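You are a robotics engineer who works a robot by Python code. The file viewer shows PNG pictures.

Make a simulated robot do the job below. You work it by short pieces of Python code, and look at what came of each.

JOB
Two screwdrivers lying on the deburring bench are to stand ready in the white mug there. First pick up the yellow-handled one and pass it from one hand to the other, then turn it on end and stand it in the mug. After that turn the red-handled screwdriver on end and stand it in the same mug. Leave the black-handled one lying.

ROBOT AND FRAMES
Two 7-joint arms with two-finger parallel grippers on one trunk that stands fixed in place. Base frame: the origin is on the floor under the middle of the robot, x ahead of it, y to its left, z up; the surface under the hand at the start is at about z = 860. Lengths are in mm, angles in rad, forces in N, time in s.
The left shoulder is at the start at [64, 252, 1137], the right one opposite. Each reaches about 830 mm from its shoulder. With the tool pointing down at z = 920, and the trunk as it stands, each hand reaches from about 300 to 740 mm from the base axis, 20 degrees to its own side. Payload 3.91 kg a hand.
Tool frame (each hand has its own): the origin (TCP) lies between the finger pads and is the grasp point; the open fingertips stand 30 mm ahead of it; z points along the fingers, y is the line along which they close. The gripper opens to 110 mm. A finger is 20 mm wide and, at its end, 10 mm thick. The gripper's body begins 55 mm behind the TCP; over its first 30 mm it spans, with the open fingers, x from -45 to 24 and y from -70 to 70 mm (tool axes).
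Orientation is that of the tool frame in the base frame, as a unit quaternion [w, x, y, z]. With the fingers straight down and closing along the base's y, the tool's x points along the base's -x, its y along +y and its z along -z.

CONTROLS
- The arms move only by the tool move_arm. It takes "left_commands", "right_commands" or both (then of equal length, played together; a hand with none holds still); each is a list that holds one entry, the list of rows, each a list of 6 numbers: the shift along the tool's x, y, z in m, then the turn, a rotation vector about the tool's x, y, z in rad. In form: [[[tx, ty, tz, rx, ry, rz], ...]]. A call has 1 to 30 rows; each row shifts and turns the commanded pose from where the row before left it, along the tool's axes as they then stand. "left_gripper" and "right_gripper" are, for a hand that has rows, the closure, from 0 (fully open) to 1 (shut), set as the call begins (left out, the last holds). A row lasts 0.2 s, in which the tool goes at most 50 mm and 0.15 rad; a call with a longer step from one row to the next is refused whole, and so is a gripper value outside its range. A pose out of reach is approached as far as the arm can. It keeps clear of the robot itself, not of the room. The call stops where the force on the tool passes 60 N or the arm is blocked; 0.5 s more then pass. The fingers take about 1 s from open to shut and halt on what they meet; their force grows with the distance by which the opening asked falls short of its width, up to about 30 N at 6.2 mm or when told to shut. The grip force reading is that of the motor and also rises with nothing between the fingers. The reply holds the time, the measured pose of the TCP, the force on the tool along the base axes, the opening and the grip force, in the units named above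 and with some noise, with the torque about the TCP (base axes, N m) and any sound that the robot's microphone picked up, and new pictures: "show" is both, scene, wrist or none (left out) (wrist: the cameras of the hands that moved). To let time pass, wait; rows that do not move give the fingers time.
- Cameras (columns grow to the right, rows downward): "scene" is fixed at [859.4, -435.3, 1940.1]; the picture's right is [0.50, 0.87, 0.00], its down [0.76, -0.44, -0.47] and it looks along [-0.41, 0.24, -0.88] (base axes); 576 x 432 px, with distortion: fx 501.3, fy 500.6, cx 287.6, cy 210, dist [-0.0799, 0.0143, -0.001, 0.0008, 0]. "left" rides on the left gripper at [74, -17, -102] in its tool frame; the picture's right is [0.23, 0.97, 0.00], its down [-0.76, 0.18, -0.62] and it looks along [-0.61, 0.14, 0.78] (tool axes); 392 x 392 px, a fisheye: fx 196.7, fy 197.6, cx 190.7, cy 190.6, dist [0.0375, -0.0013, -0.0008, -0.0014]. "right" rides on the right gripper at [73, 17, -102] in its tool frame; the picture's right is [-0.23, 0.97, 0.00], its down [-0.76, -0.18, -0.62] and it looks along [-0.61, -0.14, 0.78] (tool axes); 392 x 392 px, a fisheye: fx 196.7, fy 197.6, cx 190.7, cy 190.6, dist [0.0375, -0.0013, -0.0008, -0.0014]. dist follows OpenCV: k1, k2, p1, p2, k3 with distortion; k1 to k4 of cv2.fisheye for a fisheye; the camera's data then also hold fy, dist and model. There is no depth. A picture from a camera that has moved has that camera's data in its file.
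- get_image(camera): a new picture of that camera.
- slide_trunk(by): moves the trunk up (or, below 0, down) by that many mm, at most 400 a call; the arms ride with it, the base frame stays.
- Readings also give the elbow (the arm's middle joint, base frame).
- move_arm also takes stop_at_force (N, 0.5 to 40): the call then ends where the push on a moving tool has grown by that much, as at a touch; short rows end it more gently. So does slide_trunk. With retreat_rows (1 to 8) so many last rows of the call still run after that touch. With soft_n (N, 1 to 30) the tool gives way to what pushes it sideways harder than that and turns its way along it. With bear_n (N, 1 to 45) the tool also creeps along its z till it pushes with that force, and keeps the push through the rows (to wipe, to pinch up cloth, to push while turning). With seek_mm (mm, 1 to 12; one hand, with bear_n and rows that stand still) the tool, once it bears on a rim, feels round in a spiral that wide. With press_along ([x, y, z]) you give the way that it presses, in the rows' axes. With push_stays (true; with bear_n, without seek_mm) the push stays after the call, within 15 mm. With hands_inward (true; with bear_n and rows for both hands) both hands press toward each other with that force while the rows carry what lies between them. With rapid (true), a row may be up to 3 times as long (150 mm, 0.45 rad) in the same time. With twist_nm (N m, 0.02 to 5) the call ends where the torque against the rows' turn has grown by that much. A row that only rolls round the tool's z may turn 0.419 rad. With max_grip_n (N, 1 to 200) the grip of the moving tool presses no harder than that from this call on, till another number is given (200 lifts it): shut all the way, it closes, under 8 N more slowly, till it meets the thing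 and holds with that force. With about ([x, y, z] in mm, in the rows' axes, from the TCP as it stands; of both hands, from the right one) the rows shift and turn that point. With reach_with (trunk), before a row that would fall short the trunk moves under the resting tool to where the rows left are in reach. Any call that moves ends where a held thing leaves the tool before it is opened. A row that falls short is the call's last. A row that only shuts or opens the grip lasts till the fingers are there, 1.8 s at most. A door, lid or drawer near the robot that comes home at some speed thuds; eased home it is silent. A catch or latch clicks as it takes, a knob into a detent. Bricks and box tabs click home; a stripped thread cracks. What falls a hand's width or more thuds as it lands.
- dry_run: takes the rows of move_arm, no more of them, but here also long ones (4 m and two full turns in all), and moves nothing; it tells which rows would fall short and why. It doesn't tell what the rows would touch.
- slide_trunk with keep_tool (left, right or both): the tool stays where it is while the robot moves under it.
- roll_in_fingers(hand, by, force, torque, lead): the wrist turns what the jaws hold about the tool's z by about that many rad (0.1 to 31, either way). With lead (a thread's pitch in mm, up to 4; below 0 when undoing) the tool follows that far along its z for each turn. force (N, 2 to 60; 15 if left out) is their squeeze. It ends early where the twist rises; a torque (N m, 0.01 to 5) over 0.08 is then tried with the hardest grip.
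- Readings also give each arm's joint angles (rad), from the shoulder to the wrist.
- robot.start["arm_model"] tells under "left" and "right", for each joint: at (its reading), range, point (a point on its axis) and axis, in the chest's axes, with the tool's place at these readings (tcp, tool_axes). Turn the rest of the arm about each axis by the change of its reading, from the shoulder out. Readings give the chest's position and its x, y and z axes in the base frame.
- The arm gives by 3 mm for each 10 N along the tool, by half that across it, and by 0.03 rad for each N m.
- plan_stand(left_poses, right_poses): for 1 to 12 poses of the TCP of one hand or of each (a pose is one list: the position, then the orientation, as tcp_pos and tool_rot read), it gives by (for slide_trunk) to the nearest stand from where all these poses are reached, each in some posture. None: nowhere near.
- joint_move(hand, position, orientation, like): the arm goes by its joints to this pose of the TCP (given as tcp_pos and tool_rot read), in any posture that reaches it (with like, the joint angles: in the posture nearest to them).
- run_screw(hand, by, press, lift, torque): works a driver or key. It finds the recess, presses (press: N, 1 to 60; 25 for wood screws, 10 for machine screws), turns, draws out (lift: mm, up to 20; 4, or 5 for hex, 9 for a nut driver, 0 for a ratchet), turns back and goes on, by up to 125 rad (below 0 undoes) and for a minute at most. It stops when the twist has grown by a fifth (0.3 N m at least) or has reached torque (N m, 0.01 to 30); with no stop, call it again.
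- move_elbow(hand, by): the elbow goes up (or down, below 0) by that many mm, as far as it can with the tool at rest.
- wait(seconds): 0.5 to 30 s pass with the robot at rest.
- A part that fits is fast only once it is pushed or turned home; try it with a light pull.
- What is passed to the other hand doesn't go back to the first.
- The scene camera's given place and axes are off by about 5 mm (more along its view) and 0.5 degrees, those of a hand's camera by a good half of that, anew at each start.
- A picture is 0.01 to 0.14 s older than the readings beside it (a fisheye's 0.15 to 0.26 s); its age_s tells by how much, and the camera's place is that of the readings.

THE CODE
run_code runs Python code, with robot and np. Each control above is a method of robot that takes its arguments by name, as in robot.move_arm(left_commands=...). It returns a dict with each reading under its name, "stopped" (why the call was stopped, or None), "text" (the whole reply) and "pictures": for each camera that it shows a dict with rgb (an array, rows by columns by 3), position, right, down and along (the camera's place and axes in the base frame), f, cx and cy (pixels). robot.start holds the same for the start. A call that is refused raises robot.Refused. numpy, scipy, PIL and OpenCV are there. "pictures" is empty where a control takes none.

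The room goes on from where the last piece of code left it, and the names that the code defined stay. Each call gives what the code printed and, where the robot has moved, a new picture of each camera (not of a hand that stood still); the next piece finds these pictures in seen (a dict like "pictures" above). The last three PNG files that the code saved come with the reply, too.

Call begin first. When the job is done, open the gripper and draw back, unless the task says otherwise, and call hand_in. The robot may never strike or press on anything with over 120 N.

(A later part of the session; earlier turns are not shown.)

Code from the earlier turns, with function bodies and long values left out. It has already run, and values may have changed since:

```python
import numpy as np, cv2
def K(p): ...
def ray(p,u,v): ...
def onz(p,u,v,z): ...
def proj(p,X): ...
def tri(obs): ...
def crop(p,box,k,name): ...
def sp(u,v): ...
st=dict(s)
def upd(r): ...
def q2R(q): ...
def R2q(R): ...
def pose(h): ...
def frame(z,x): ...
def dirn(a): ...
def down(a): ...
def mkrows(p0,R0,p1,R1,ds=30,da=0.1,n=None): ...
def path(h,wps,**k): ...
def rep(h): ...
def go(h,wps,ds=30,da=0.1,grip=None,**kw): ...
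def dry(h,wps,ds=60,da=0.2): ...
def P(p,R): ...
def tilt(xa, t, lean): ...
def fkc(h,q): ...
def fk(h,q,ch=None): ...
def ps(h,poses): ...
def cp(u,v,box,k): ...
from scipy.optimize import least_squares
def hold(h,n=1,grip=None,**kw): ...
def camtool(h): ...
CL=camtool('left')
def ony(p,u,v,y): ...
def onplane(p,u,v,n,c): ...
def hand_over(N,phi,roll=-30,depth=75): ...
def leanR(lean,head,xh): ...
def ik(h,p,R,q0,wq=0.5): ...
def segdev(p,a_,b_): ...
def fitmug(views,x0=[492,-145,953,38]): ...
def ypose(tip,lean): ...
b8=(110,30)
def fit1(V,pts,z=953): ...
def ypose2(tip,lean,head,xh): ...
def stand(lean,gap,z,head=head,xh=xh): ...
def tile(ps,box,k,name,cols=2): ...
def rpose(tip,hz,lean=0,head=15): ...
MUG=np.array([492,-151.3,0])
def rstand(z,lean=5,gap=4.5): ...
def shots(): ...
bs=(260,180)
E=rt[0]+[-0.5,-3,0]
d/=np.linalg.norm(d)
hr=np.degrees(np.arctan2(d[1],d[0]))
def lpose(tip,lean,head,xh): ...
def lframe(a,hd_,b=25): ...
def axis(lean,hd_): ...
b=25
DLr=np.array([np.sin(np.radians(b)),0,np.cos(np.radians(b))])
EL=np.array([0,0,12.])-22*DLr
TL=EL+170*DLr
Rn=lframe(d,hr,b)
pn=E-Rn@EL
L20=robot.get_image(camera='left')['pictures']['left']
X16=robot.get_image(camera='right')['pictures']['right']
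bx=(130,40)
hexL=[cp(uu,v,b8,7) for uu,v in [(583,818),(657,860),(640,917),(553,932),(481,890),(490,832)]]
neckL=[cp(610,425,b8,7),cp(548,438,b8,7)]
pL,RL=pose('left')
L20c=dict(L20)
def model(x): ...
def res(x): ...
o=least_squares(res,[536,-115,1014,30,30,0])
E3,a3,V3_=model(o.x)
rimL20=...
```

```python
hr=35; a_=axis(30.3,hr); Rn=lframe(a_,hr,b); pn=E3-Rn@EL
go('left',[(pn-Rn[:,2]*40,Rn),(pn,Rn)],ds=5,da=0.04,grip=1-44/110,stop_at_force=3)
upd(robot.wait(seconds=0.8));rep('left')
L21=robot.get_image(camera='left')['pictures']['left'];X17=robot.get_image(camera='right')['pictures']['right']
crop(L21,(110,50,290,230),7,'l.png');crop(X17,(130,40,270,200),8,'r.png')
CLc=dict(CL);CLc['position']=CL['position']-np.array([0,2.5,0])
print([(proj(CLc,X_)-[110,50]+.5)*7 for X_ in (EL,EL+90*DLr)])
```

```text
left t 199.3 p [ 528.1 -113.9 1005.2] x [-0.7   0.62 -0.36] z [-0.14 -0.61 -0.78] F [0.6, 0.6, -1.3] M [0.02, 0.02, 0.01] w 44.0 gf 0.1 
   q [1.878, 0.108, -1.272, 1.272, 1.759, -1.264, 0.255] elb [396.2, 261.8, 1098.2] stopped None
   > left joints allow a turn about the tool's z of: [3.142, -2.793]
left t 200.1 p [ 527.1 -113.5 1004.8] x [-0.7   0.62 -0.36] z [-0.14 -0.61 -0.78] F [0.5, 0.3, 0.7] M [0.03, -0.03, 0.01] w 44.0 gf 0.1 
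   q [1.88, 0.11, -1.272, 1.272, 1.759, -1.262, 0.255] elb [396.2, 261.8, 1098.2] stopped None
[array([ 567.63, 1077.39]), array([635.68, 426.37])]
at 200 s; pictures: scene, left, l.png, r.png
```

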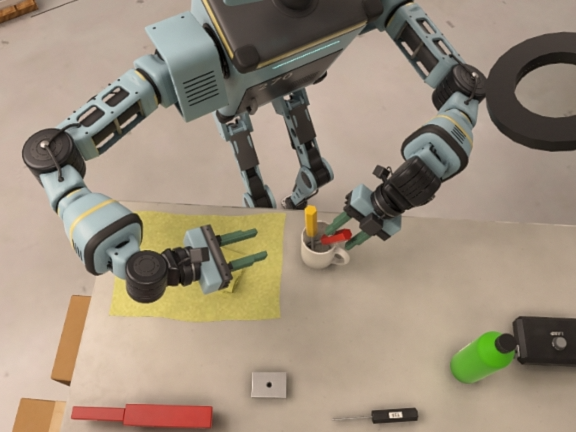

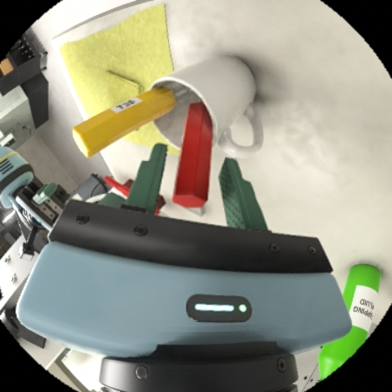

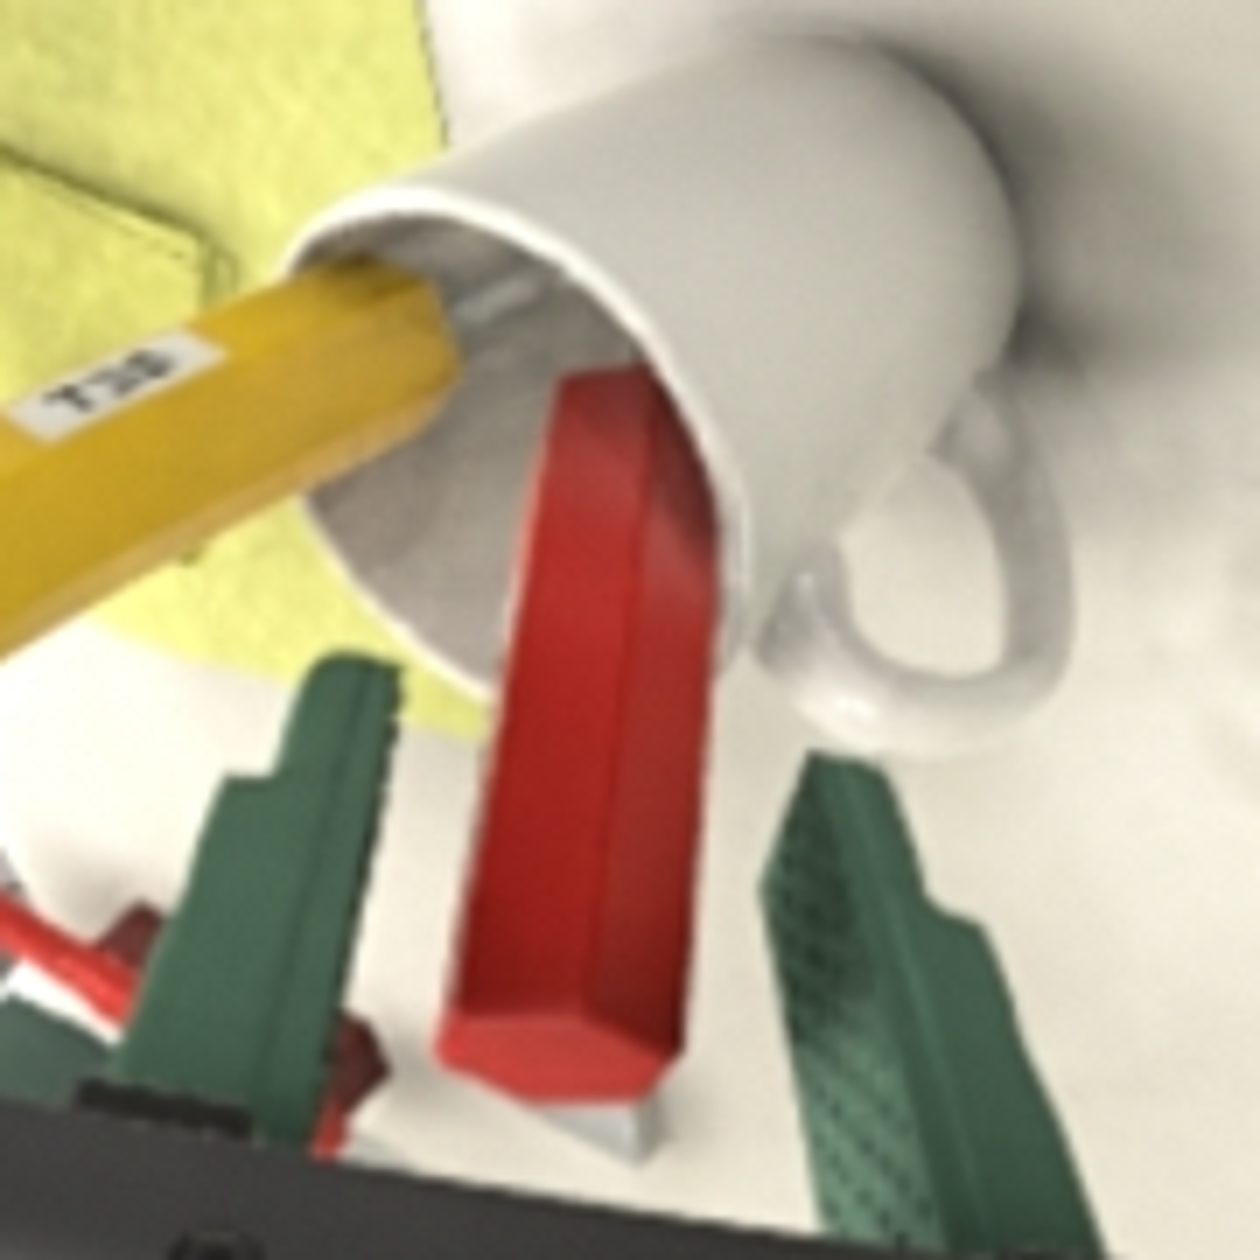

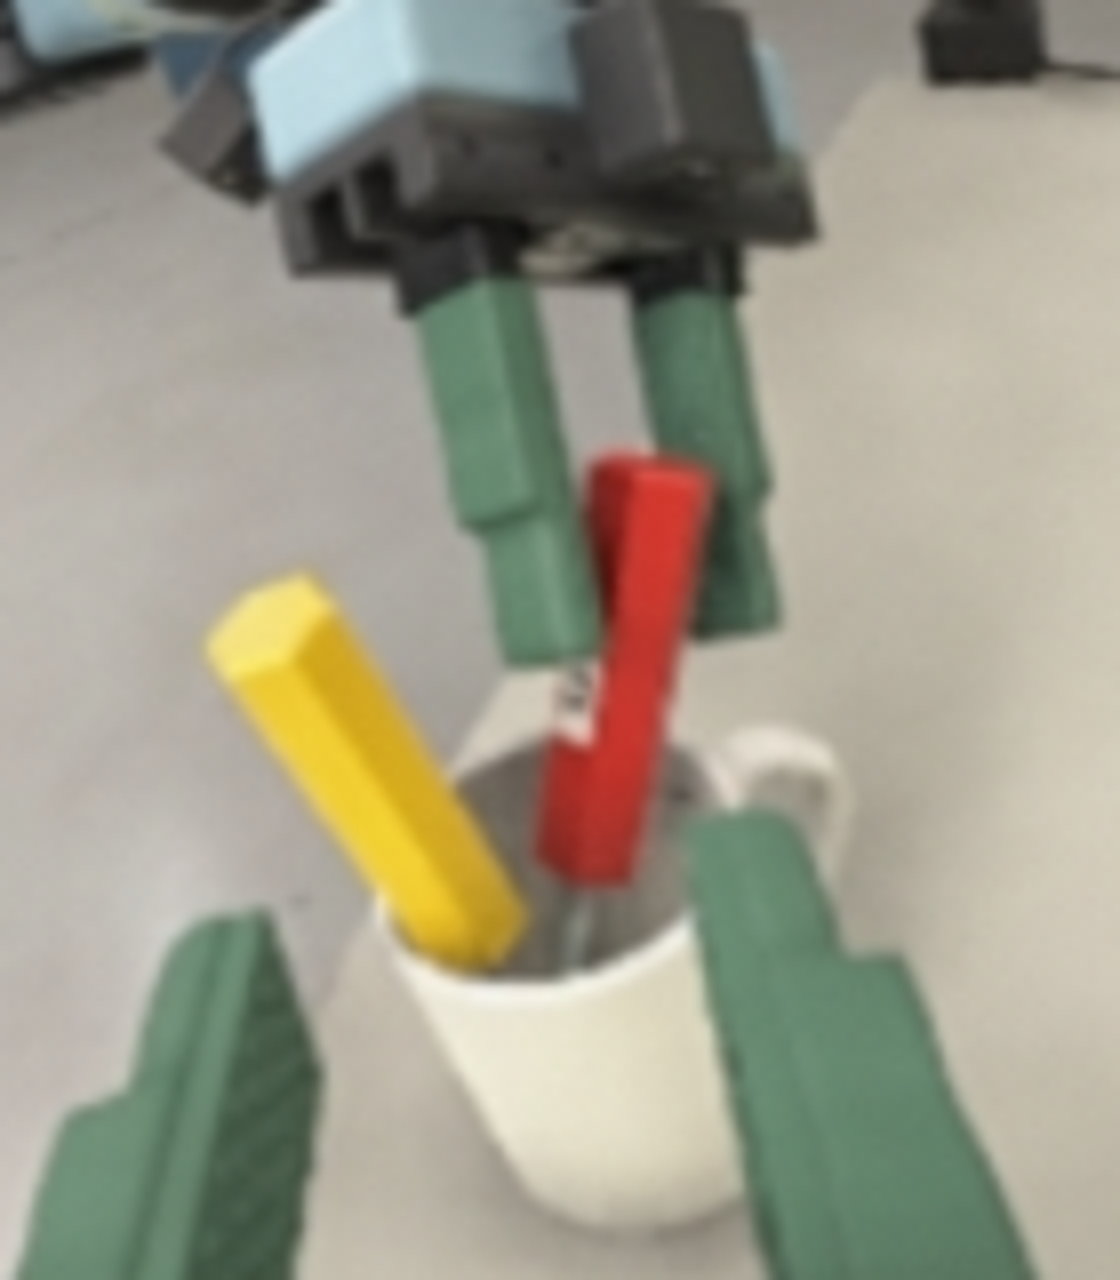

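```python
hold('left',3,grip=0.74)
hold('left',4,grip=1.0)
pL,RL=pose('left')
if 20<st['left_grip_width']<27 and st['left_grip_force']>20:
    sh=-RL[:,1]*1.5+dirn(hr+90)*1.5
    go('left',[(pL+a_*4+sh,RL),(pL+a_*45+sh-RL[:,1]*1,RL)],ds=3,stop_at_force=3)
upd(robot.wait(seconds=0.8));rep('left')
def shots2():
    L_=robot.get_image(camera='left')['pictures']['left'];X=robot.get_image(camera='right')['pictures']['right'];S_=robot.get_image(camera='scene')['pictures']['scene']
    crop(L_,(110,50,290,230),7,'l.png');crop(X,(130,40,270,200),8,'r.png');crop(S_,(260,180,370,290),11,'s.png');return L_,X,S_
L22,X18,sc22=shots2()
```

```text
left t 201.1 p [ 527.1 -113.4 1004.8] x [-0.7   0.62 -0.36] z [-0.14 -0.61 -0.78] F [-0.4, -0.1, 0.0] M [-0.01, 0.02, 0.0] w 28.3 gf 0.1 
   q [1.88, 0.11, -1.272, 1.272, 1.759, -1.262, 0.255] elb [396.2, 261.8, 1098.2] stopped None
   > left joints allow a turn about the tool's z of: [3.142, -2.793]
left t 202.3 p [ 527.  -113.7 1005. ] x [-0.7   0.62 -0.36] z [-0.14 -0.61 -0.78] F [-0.8, -0.5, 0.3] M [-0.03, -0.01, 0.01] w 21.8 gf 30.1 
   q [1.88, 0.11, -1.272, 1.274, 1.758, -1.262, 0.255] elb [396.2, 261.8, 1098.2] stopped None
   > left joints allow a turn about the tool's z of: [3.142, -2.793]
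left t 205.9 p [ 543.   -99.4 1046.3] x [-0.7   0.62 -0.36] z [-0.14 -0.61 -0.78] F [1.0, -1.0, -0.8] M [0.04, -0.04, 0.0] w 21.8 gf 29.9 
   q [1.963, 0.113, -1.248, 1.21, 1.829, -1.326, 0.225] elb [397.8, 259.1, 1120.3] stopped None
   > left joints allow a turn about the tool's z of: [3.142, -3.142]
left t 206.7 p [ 543.   -99.3 1046.3] x [-0.7   0.62 -0.36] z [-0.14 -0.61 -0.78] F [-1.1, -0.5, -0.1] M [0.03, 0.03, -0.01] w 21.8 gf 29.9 
   q [1.963, 0.113, -1.248, 1.21, 1.829, -1.326, 0.225] elb [397.8, 259.1, 1120.3] stopped None
at 207 s; pictures: scene, left, l.png, r.png, s.png
```

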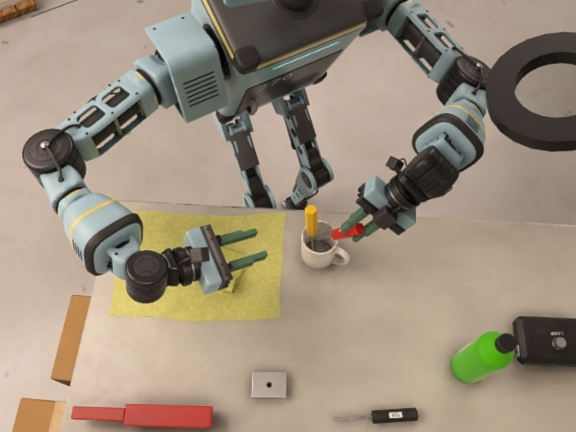

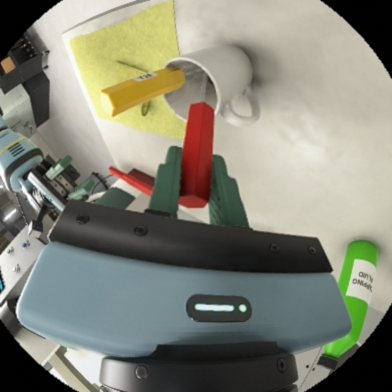

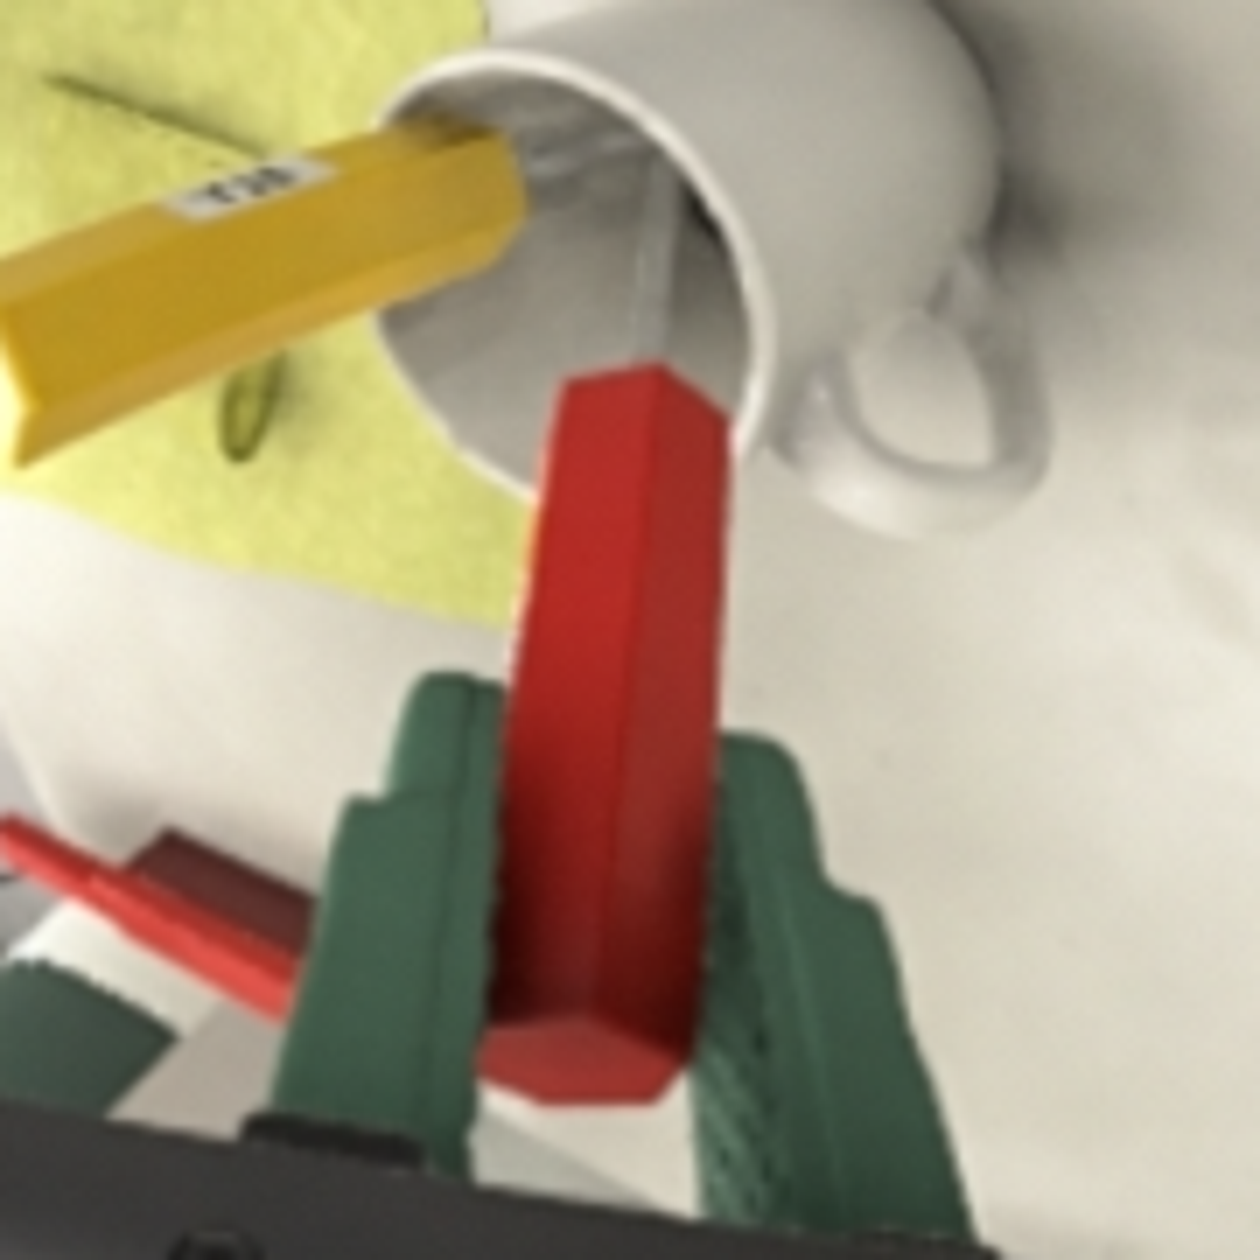

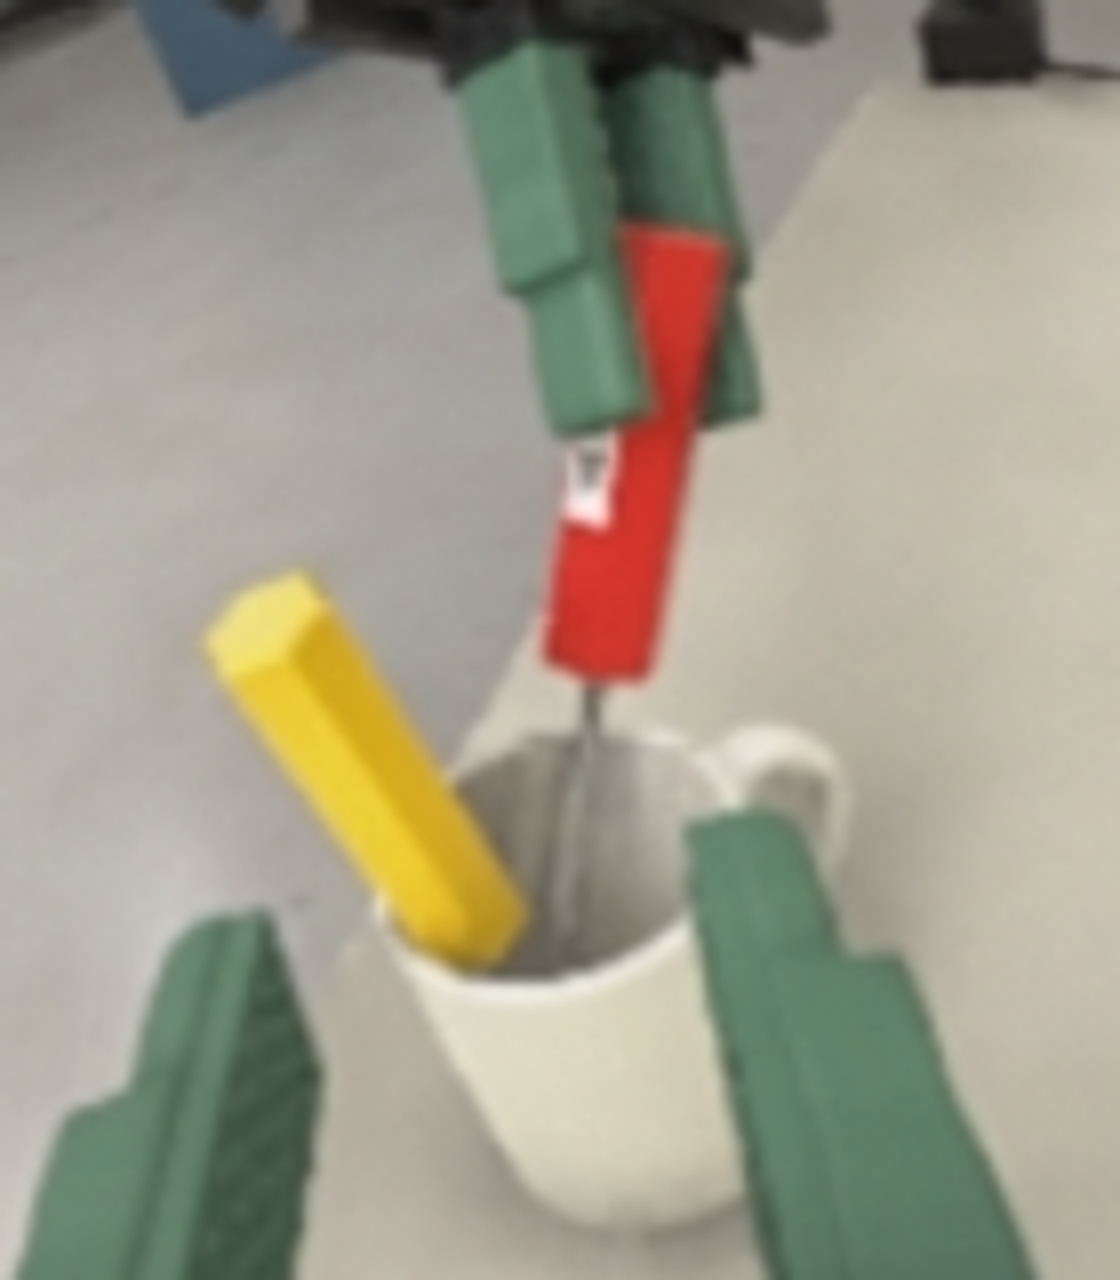

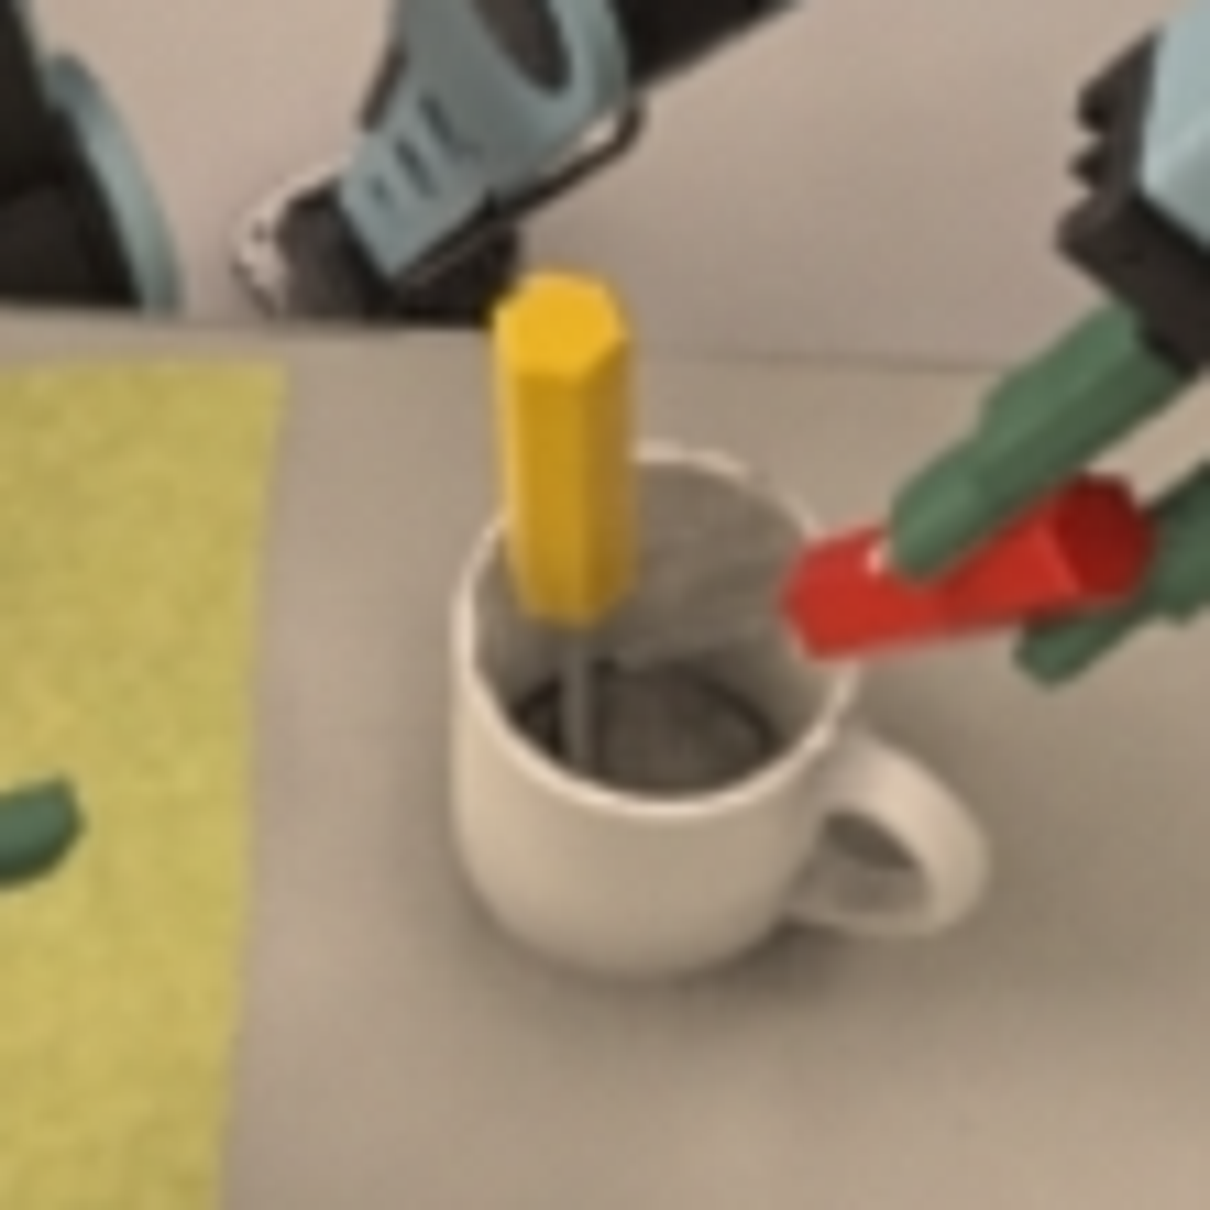

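```python
MUG=np.array([492.5,-151.5,0]); hd=35
def lp(tip,lean,hd_):
    R_=lframe(axis(lean,hd_),hd_,b); return np.array(tip,float)-R_@TL,R_
def lstand(z,lean=5,gap=4.5):
    t=np.radians(lean); s_=35.7-11.25/np.cos(t)-gap-(952-z)*np.tan(t)
    return lp(MUG+dirn(hd)*s_+[0,0,z],lean,hd)
pL,RL=pose('left');print(pL+RL@TL)
w=[lp(MUG+dirn(hd)*3+[0,0,915],20,hd),lstand(925)]
r=dry('left',w,ds=10)
go('left',w,ds=5,da=0.04,grip=1.0)
Rv=frame(dirn(62)+[0,0,-0.05],[0,0,1]); pv=np.array([420,-270,1040.])
r=dry('right',[(np.array([440,-320,1060.]),Rv),(pv,Rv)],ds=30)
if 'every' in r['text']: go('right',[(np.array([440,-320,1060.]),Rv),(pv,Rv)],ds=15,da=0.06,grip=0.0)
upd(robot.wait(seconds=0.8));rep('left')
def shots2():
    L_=robot.get_image(camera='left')['pictures']['left'];X=robot.get_image(camera='right')['pictures']['right'];S_=robot.get_image(camera='scene')['pictures']['scene']
    crop(L_,(110,50,290,230),7,'l.png');crop(X,(110,50,290,230),7,'r.png');crop(S_,(260,180,370,290),11,'s.png');return L_,X,S_
L23,X19,sc23=shots2()
```

```text
[ 479.17 -149.32  909.58]
every row is in reach
left t 209.5 p [ 514.6 -129.5 1082.4] x [-0.55  0.72 -0.42] z [ 0.18 -0.39 -0.9 ] F [-0.6, -1.2, -0.5] M [0.0, 0.0, -0.03] w 21.8 gf 29.6 
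   q [2.171, 0.03, -1.377, 1.382, 1.562, -1.356, 0.438] elb [394.6, 235.4, 1184.2] stopped None
   > left joints allow a turn about the tool's z of: [3.316, -2.443]
right hand would fall short: row 2, 3, 4, 5 (row 2: joint 1, 5 at its end (1 is at the shoulder); short by 19.0 mm and 0.175 rad; another posture of the arm reaches the last pose; with reach_with the robot looks for a place from which the rows are in reach)
left t 210.3 p [ 514.8 -129.5 1082.1] x [-0.55  0.72 -0.42] z [ 0.18 -0.39 -0.9 ] F [-0.1, -0.4, 0.5] M [0.01, 0.02, -0.01] w 21.8 gf 29.9 
   q [2.169, 0.03, -1.377, 1.382, 1.564, -1.356, 0.438] elb [394.6, 235.4, 1184.2] stopped None
at 210 s; pictures: scene, left, l.png, r.png, s.png
```

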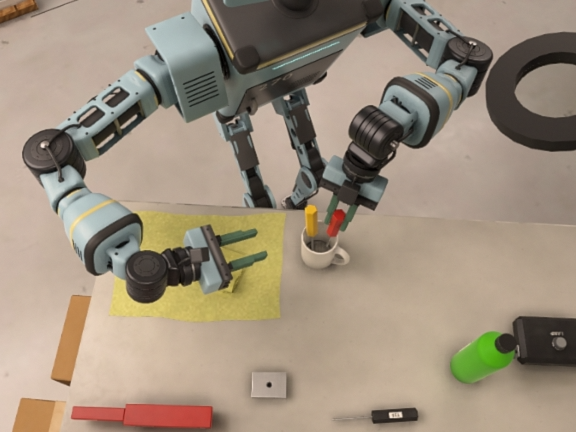

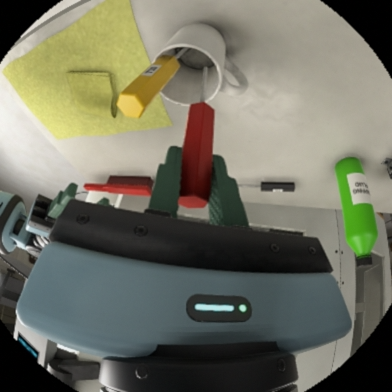

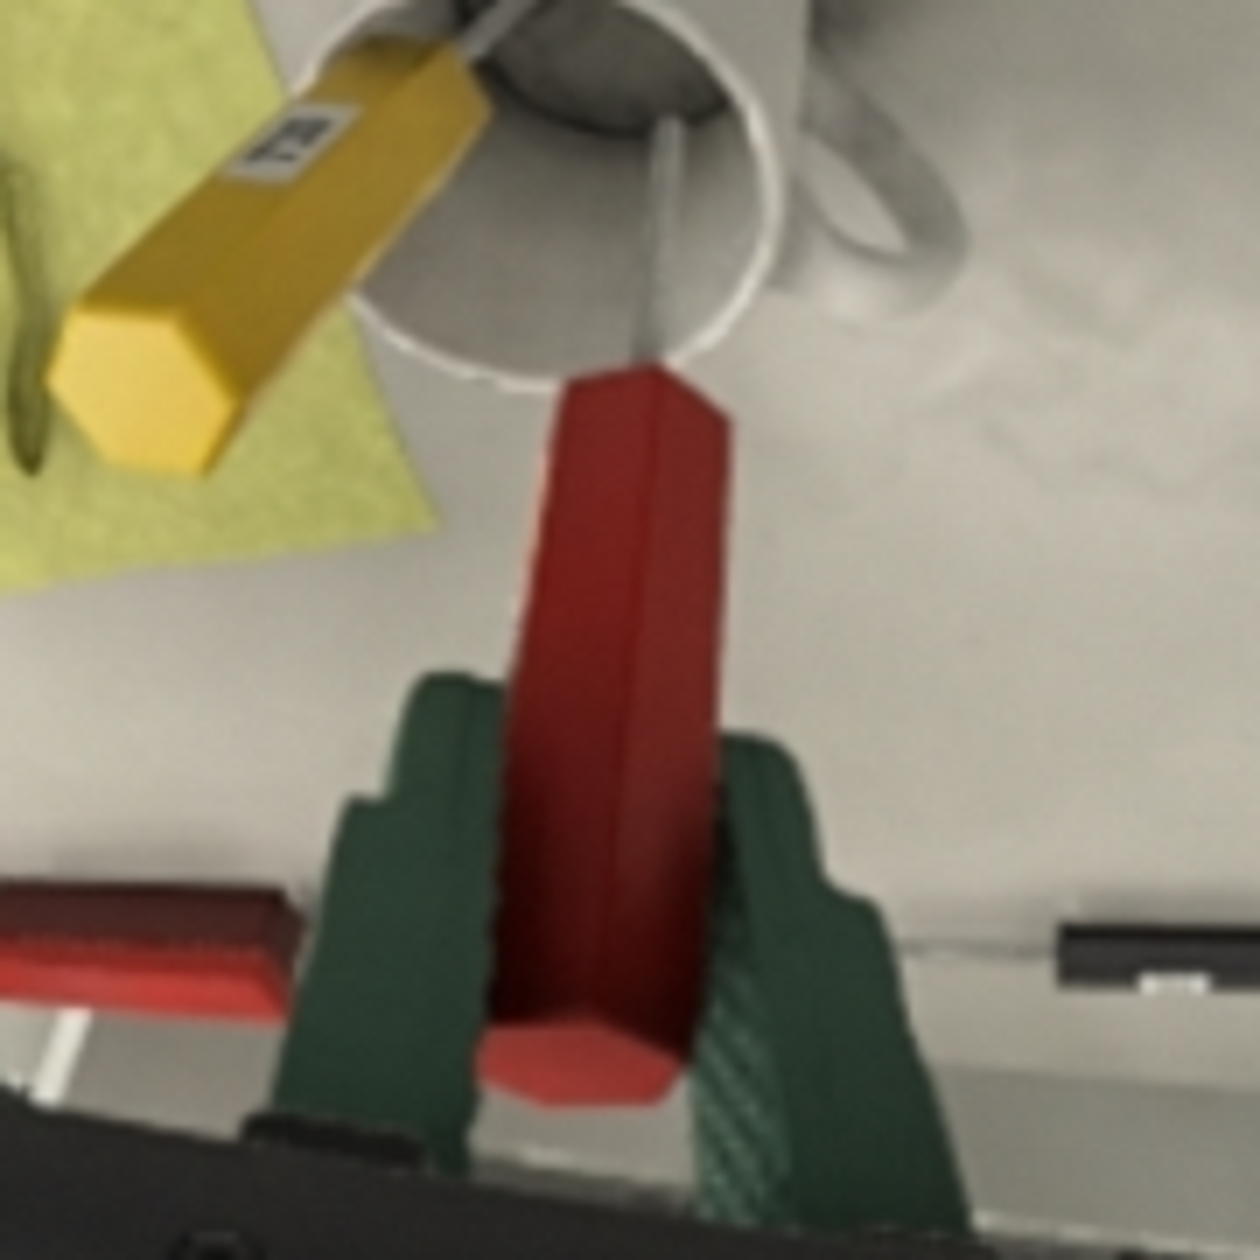

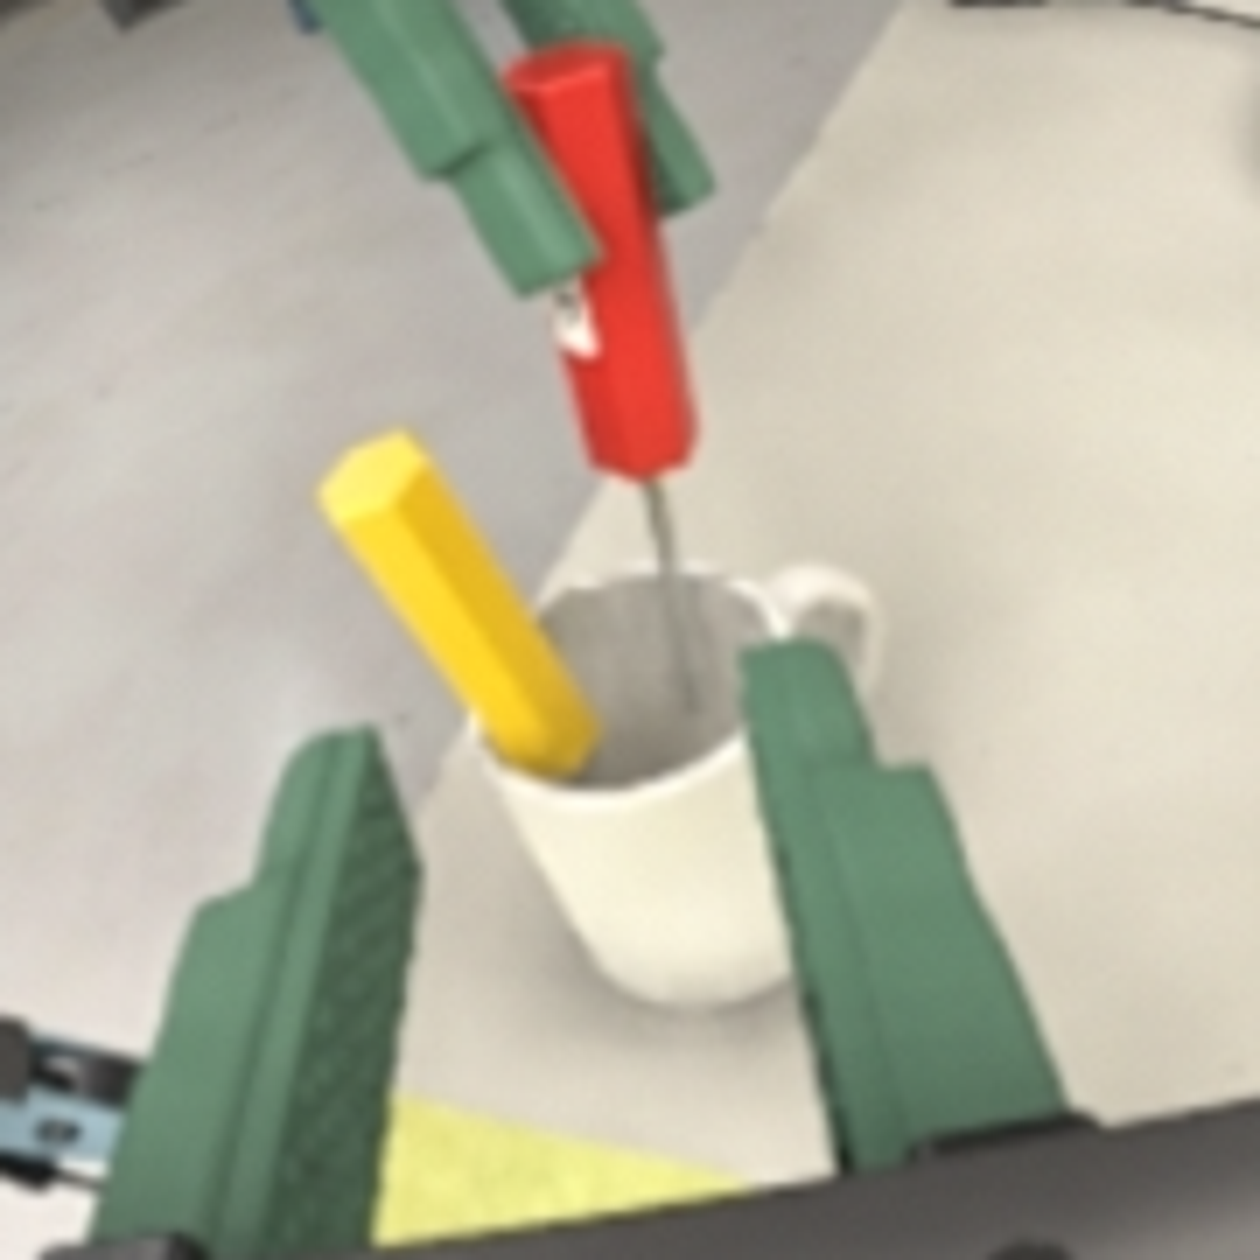

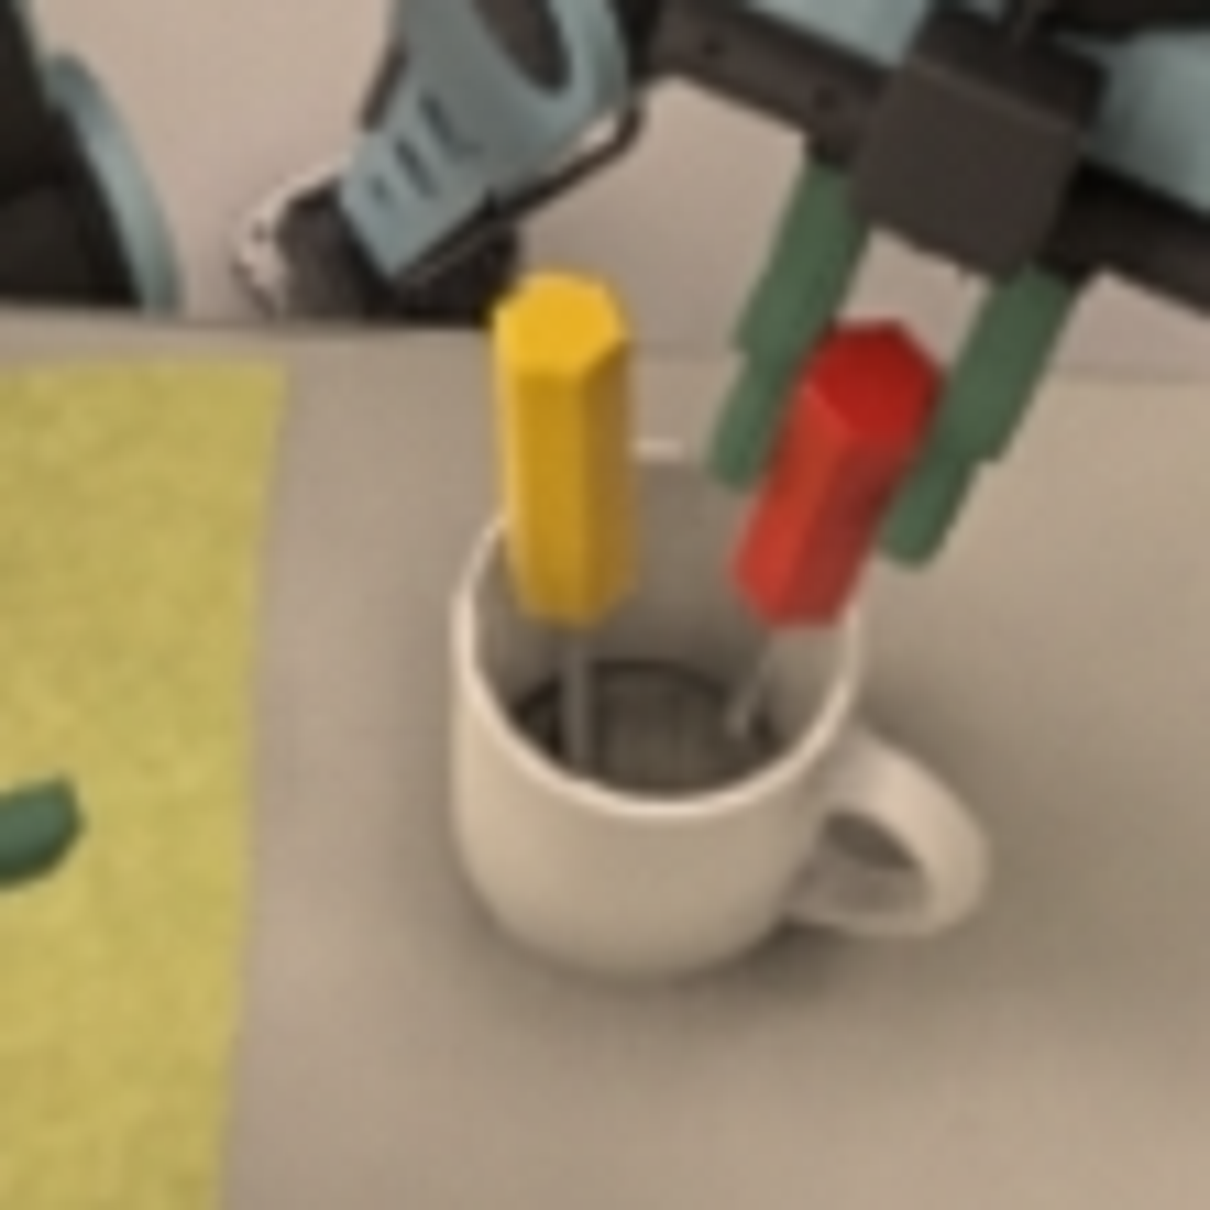

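```python
bq=(110,50)
pL,RL=pose('left');print('model end',pL+RL@EL,'tip',pL+RL@TL,'axis',-RL@DLr)
obs={'L':(L23,cp(581,1061,bq,7),cp(668,118,bq,7)),'R':(X19,cp(565,67,bq,7),cp(698,712,bq,7)),'S':(sc23,cp(868,380,bs,11),cp(737,735,bs,11))}
N_={k:np.cross(ray(V,*e_),ray(V,*t_)) for k,(V,e_,t_) in obs.items()}
N_={k:v/np.linalg.norm(v) for k,v in N_.items()}
am=-RL@DLr
for k in N_: print(k,N_[k],'model off plane deg',np.degrees(am@N_[k]))
def ang(a):
    a=a*np.sign(a[2])/np.linalg.norm(a);return np.degrees(a@dirn(hd)),np.degrees(a@dirn(hd+90))
for k1,k2 in ('LR','RS'): print(k1,k2,ang(np.cross(N_[k1],N_[k2])))
print('model',ang(am))
# in-hand fit from the left camera alone
hx=[cp(uu,v,bq,7) for uu,v in [(593,1016),(690,1062),(657,1102),(548,1105)]]
nk=[cp(uu,v,bq,7) for uu,v in [(658,363),(731,415),(563,381)]]
def res(x):
    E_=np.array([x[0],x[1],x[2]]);D_=np.array([np.sin(x[3]),x[4],np.cos(x[3])]);D_/=np.linalg.norm(D_)
    e1=np.cross([0,1,0],D_);e1/=np.linalg.norm(e1);e2=np.cross(D_,e1)
    V=[x[5]*(np.cos(np.radians(60*k))*e1+np.sin(np.radians(60*k))*e2) for k in range(6)]
    r_=[]
    for k in range(4): r_+=list(proj(CL,E_+V[k])-hx[k])
    for k,j in enumerate((0,1,5)): r_+=list(proj(CL,E_+V[j]+90*D_)-nk[k])
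    r_+=list(proj(CL,E_+170*D_)-cp(668,118,bq,7))
    return r_
o=least_squares(res,[-9,2,-8,.43,0,12.9]);print(o.x,np.degrees(o.x[3]),np.round(o.fun,1),'model',EL)
```

```text
model end [ 518.54 -133.07 1093.18] tip [ 506.16 -141.77  923.85] axis [0.07 0.05 1.  ]
L [ 0.7   0.71 -0.09] model off plane deg -0.13114704605457128
R [-0.99  0.08  0.1 ] model off plane deg 2.0599379667091586
S [-0.77 -0.64  0.08] model off plane deg -0.7050411782136706
L R (np.float64(5.6834897028050735), np.float64(-2.501277592480769))
R S (np.float64(4.681227430941294), np.float64(-3.7041115165120306))
model (np.float64(5.096974664418511), np.float64(0.00814024494210218))
[-17.26   4.42   2.91   0.5   -0.01  12.96] 28.714026710243044 [ 0.4  0.7  0.1  0.   0.  -0.2 -0.5 -0.5  0.2 -0.2 -0.3  0.2  0.  -0.4 -0.   0.4] model [-9.3   0.   -7.94]
at 210 s; pictures: none, as the robot has not moved
```

```python
L23c=dict(L23);L23c['position']=L23['position']-RL[:,1]*2.5
Et=tri([(L23c,*obs['L'][1]),(X19,*obs['R'][1])]);Tt=tri([(L23c,*obs['L'][2]),(X19,*obs['R'][2])])
print(Et,Tt);print('in tool',RL.T@(Et[0]-pL),RL.T@(Tt[0]-pL),np.linalg.norm(Et[0]-Tt[0]),ang(Et[0]-Tt[0]))
Es=tri([(sc23,*obs['S'][1]),(X19,*obs['R'][1])]);Ts=tri([(sc23,*obs['S'][2]),(X19,*obs['R'][2])]);print(Es,Ts)
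rimL23=[cp(uu,v,bq,7) for uu,v in [(305,75),(345,22),(660,18),(725,75),(765,150),(772,225),(745,295),(695,350),(540,385),(470,373),(405,345),(360,305)]]
rimR=[cp(uu,v,bq,7) for uu,v in [(475,720),(490,765),(540,795),(610,802),(680,780),(735,742),(545,600),(600,578),(710,570),(760,595),(780,630)]]
rimS=[cp(uu,v,bs,11) for uu,v in [(462,625),(480,555),(655,448),(850,660),(825,730),(760,790),(670,808),(570,785),(495,720)]]
for z in (950,953): print(z,fit1(L23c,rimL23,z),fit1(X19,rimR,z),fit1(sc23,rimS,z))
print(fitmug([(L23c,rimL23),(X19,rimR)]))
print('scene tip',onz(sc23,*obs['S'][2],Tt[0][2]),'end',onz(sc23,*obs['S'][1],Et[0][2]))
```

```text
(array([ 522.88, -132.52, 1091.83]), [array([1.09, 2.08]), array([-0.48,  1.05])]) (array([ 505.69, -137.94,  924.46]), [array([0.02, 0.02]), array([-0.01,  0.03])])
in tool [-10.74   3.96  -6.16] [ 65.3    1.77 144.01] 168.33741135587923 (np.float64(5.847527987519465), np.float64(-1.8450225290247164))
(array([ 522.92, -129.54, 1092.65]), [array([0.2 , 0.62]), array([-0.97, -0.12])]) (array([ 506.48, -132.52,  918.35]), [array([-0.04, -0.47]), array([0.53, 0.16])])
950 [ 494.94 -154.17   38.5 ] [ 491.62 -143.14   40.02] [ 490.65 -143.17   39.08]
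953 [ 494.11 -152.52   37.91] [ 491.87 -146.45   39.5 ] [ 491.77 -144.06   38.96]
(array([ 492.47, -150.57,  956.6 ,   38.06]), np.float64(2.0717476496525506))
scene tip [ 509.57 -134.83  924.46] end [ 521.24 -128.81 1091.83]
at 210 s; pictures: none, as the robot has not moved
```

```python
TL=TL+RL.T@(1.8*dirn(35)+1.5*dirn(125)); b=27.8
DLr=np.array([np.sin(np.radians(b)),0,np.cos(np.radians(b))]); EL=TL-169*DLr; print(TL,EL)
w=[lstand(915,5.2,4.5),lstand(875,5.2,4.5)]
r=dry('left',w+[lstand(862,6,2)],ds=10)
go('left',w,ds=3,da=0.02,stop_at_force=2.5)
upd(robot.wait(seconds=0.8));rep('left')
L24,X20,sc24=shots2()
```

```text
[ 63.83   1.8  145.36] [-14.99   1.8   -4.14]
every row is in reach
left t 214.2 p [ 507.9 -128.  1034.2] x [-0.54  0.7  -0.47] z [ 0.2  -0.43 -0.88] F [-0.2, 0.2, -0.2] M [-0.02, 0.02, 0.02] w 21.8 gf 30.0 
   q [2.096, 0.084, -1.44, 1.508, 1.466, -1.241, 0.51] elb [398.8, 252.2, 1157.9] stopped None
   > left joints allow a turn about the tool's z of: [3.491, -2.443]
left t 215.0 p [ 507.8 -128.1 1034.5] x [-0.54  0.7  -0.47] z [ 0.2  -0.43 -0.88] F [0.4, 0.0, 0.0] M [0.03, 0.01, 0.01] w 21.8 gf 29.9 
   q [2.096, 0.084, -1.44, 1.508, 1.466, -1.241, 0.51] elb [398.8, 252.2, 1157.9] stopped None
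at 215 s; pictures: scene, left, l.png, r.png, s.png
```

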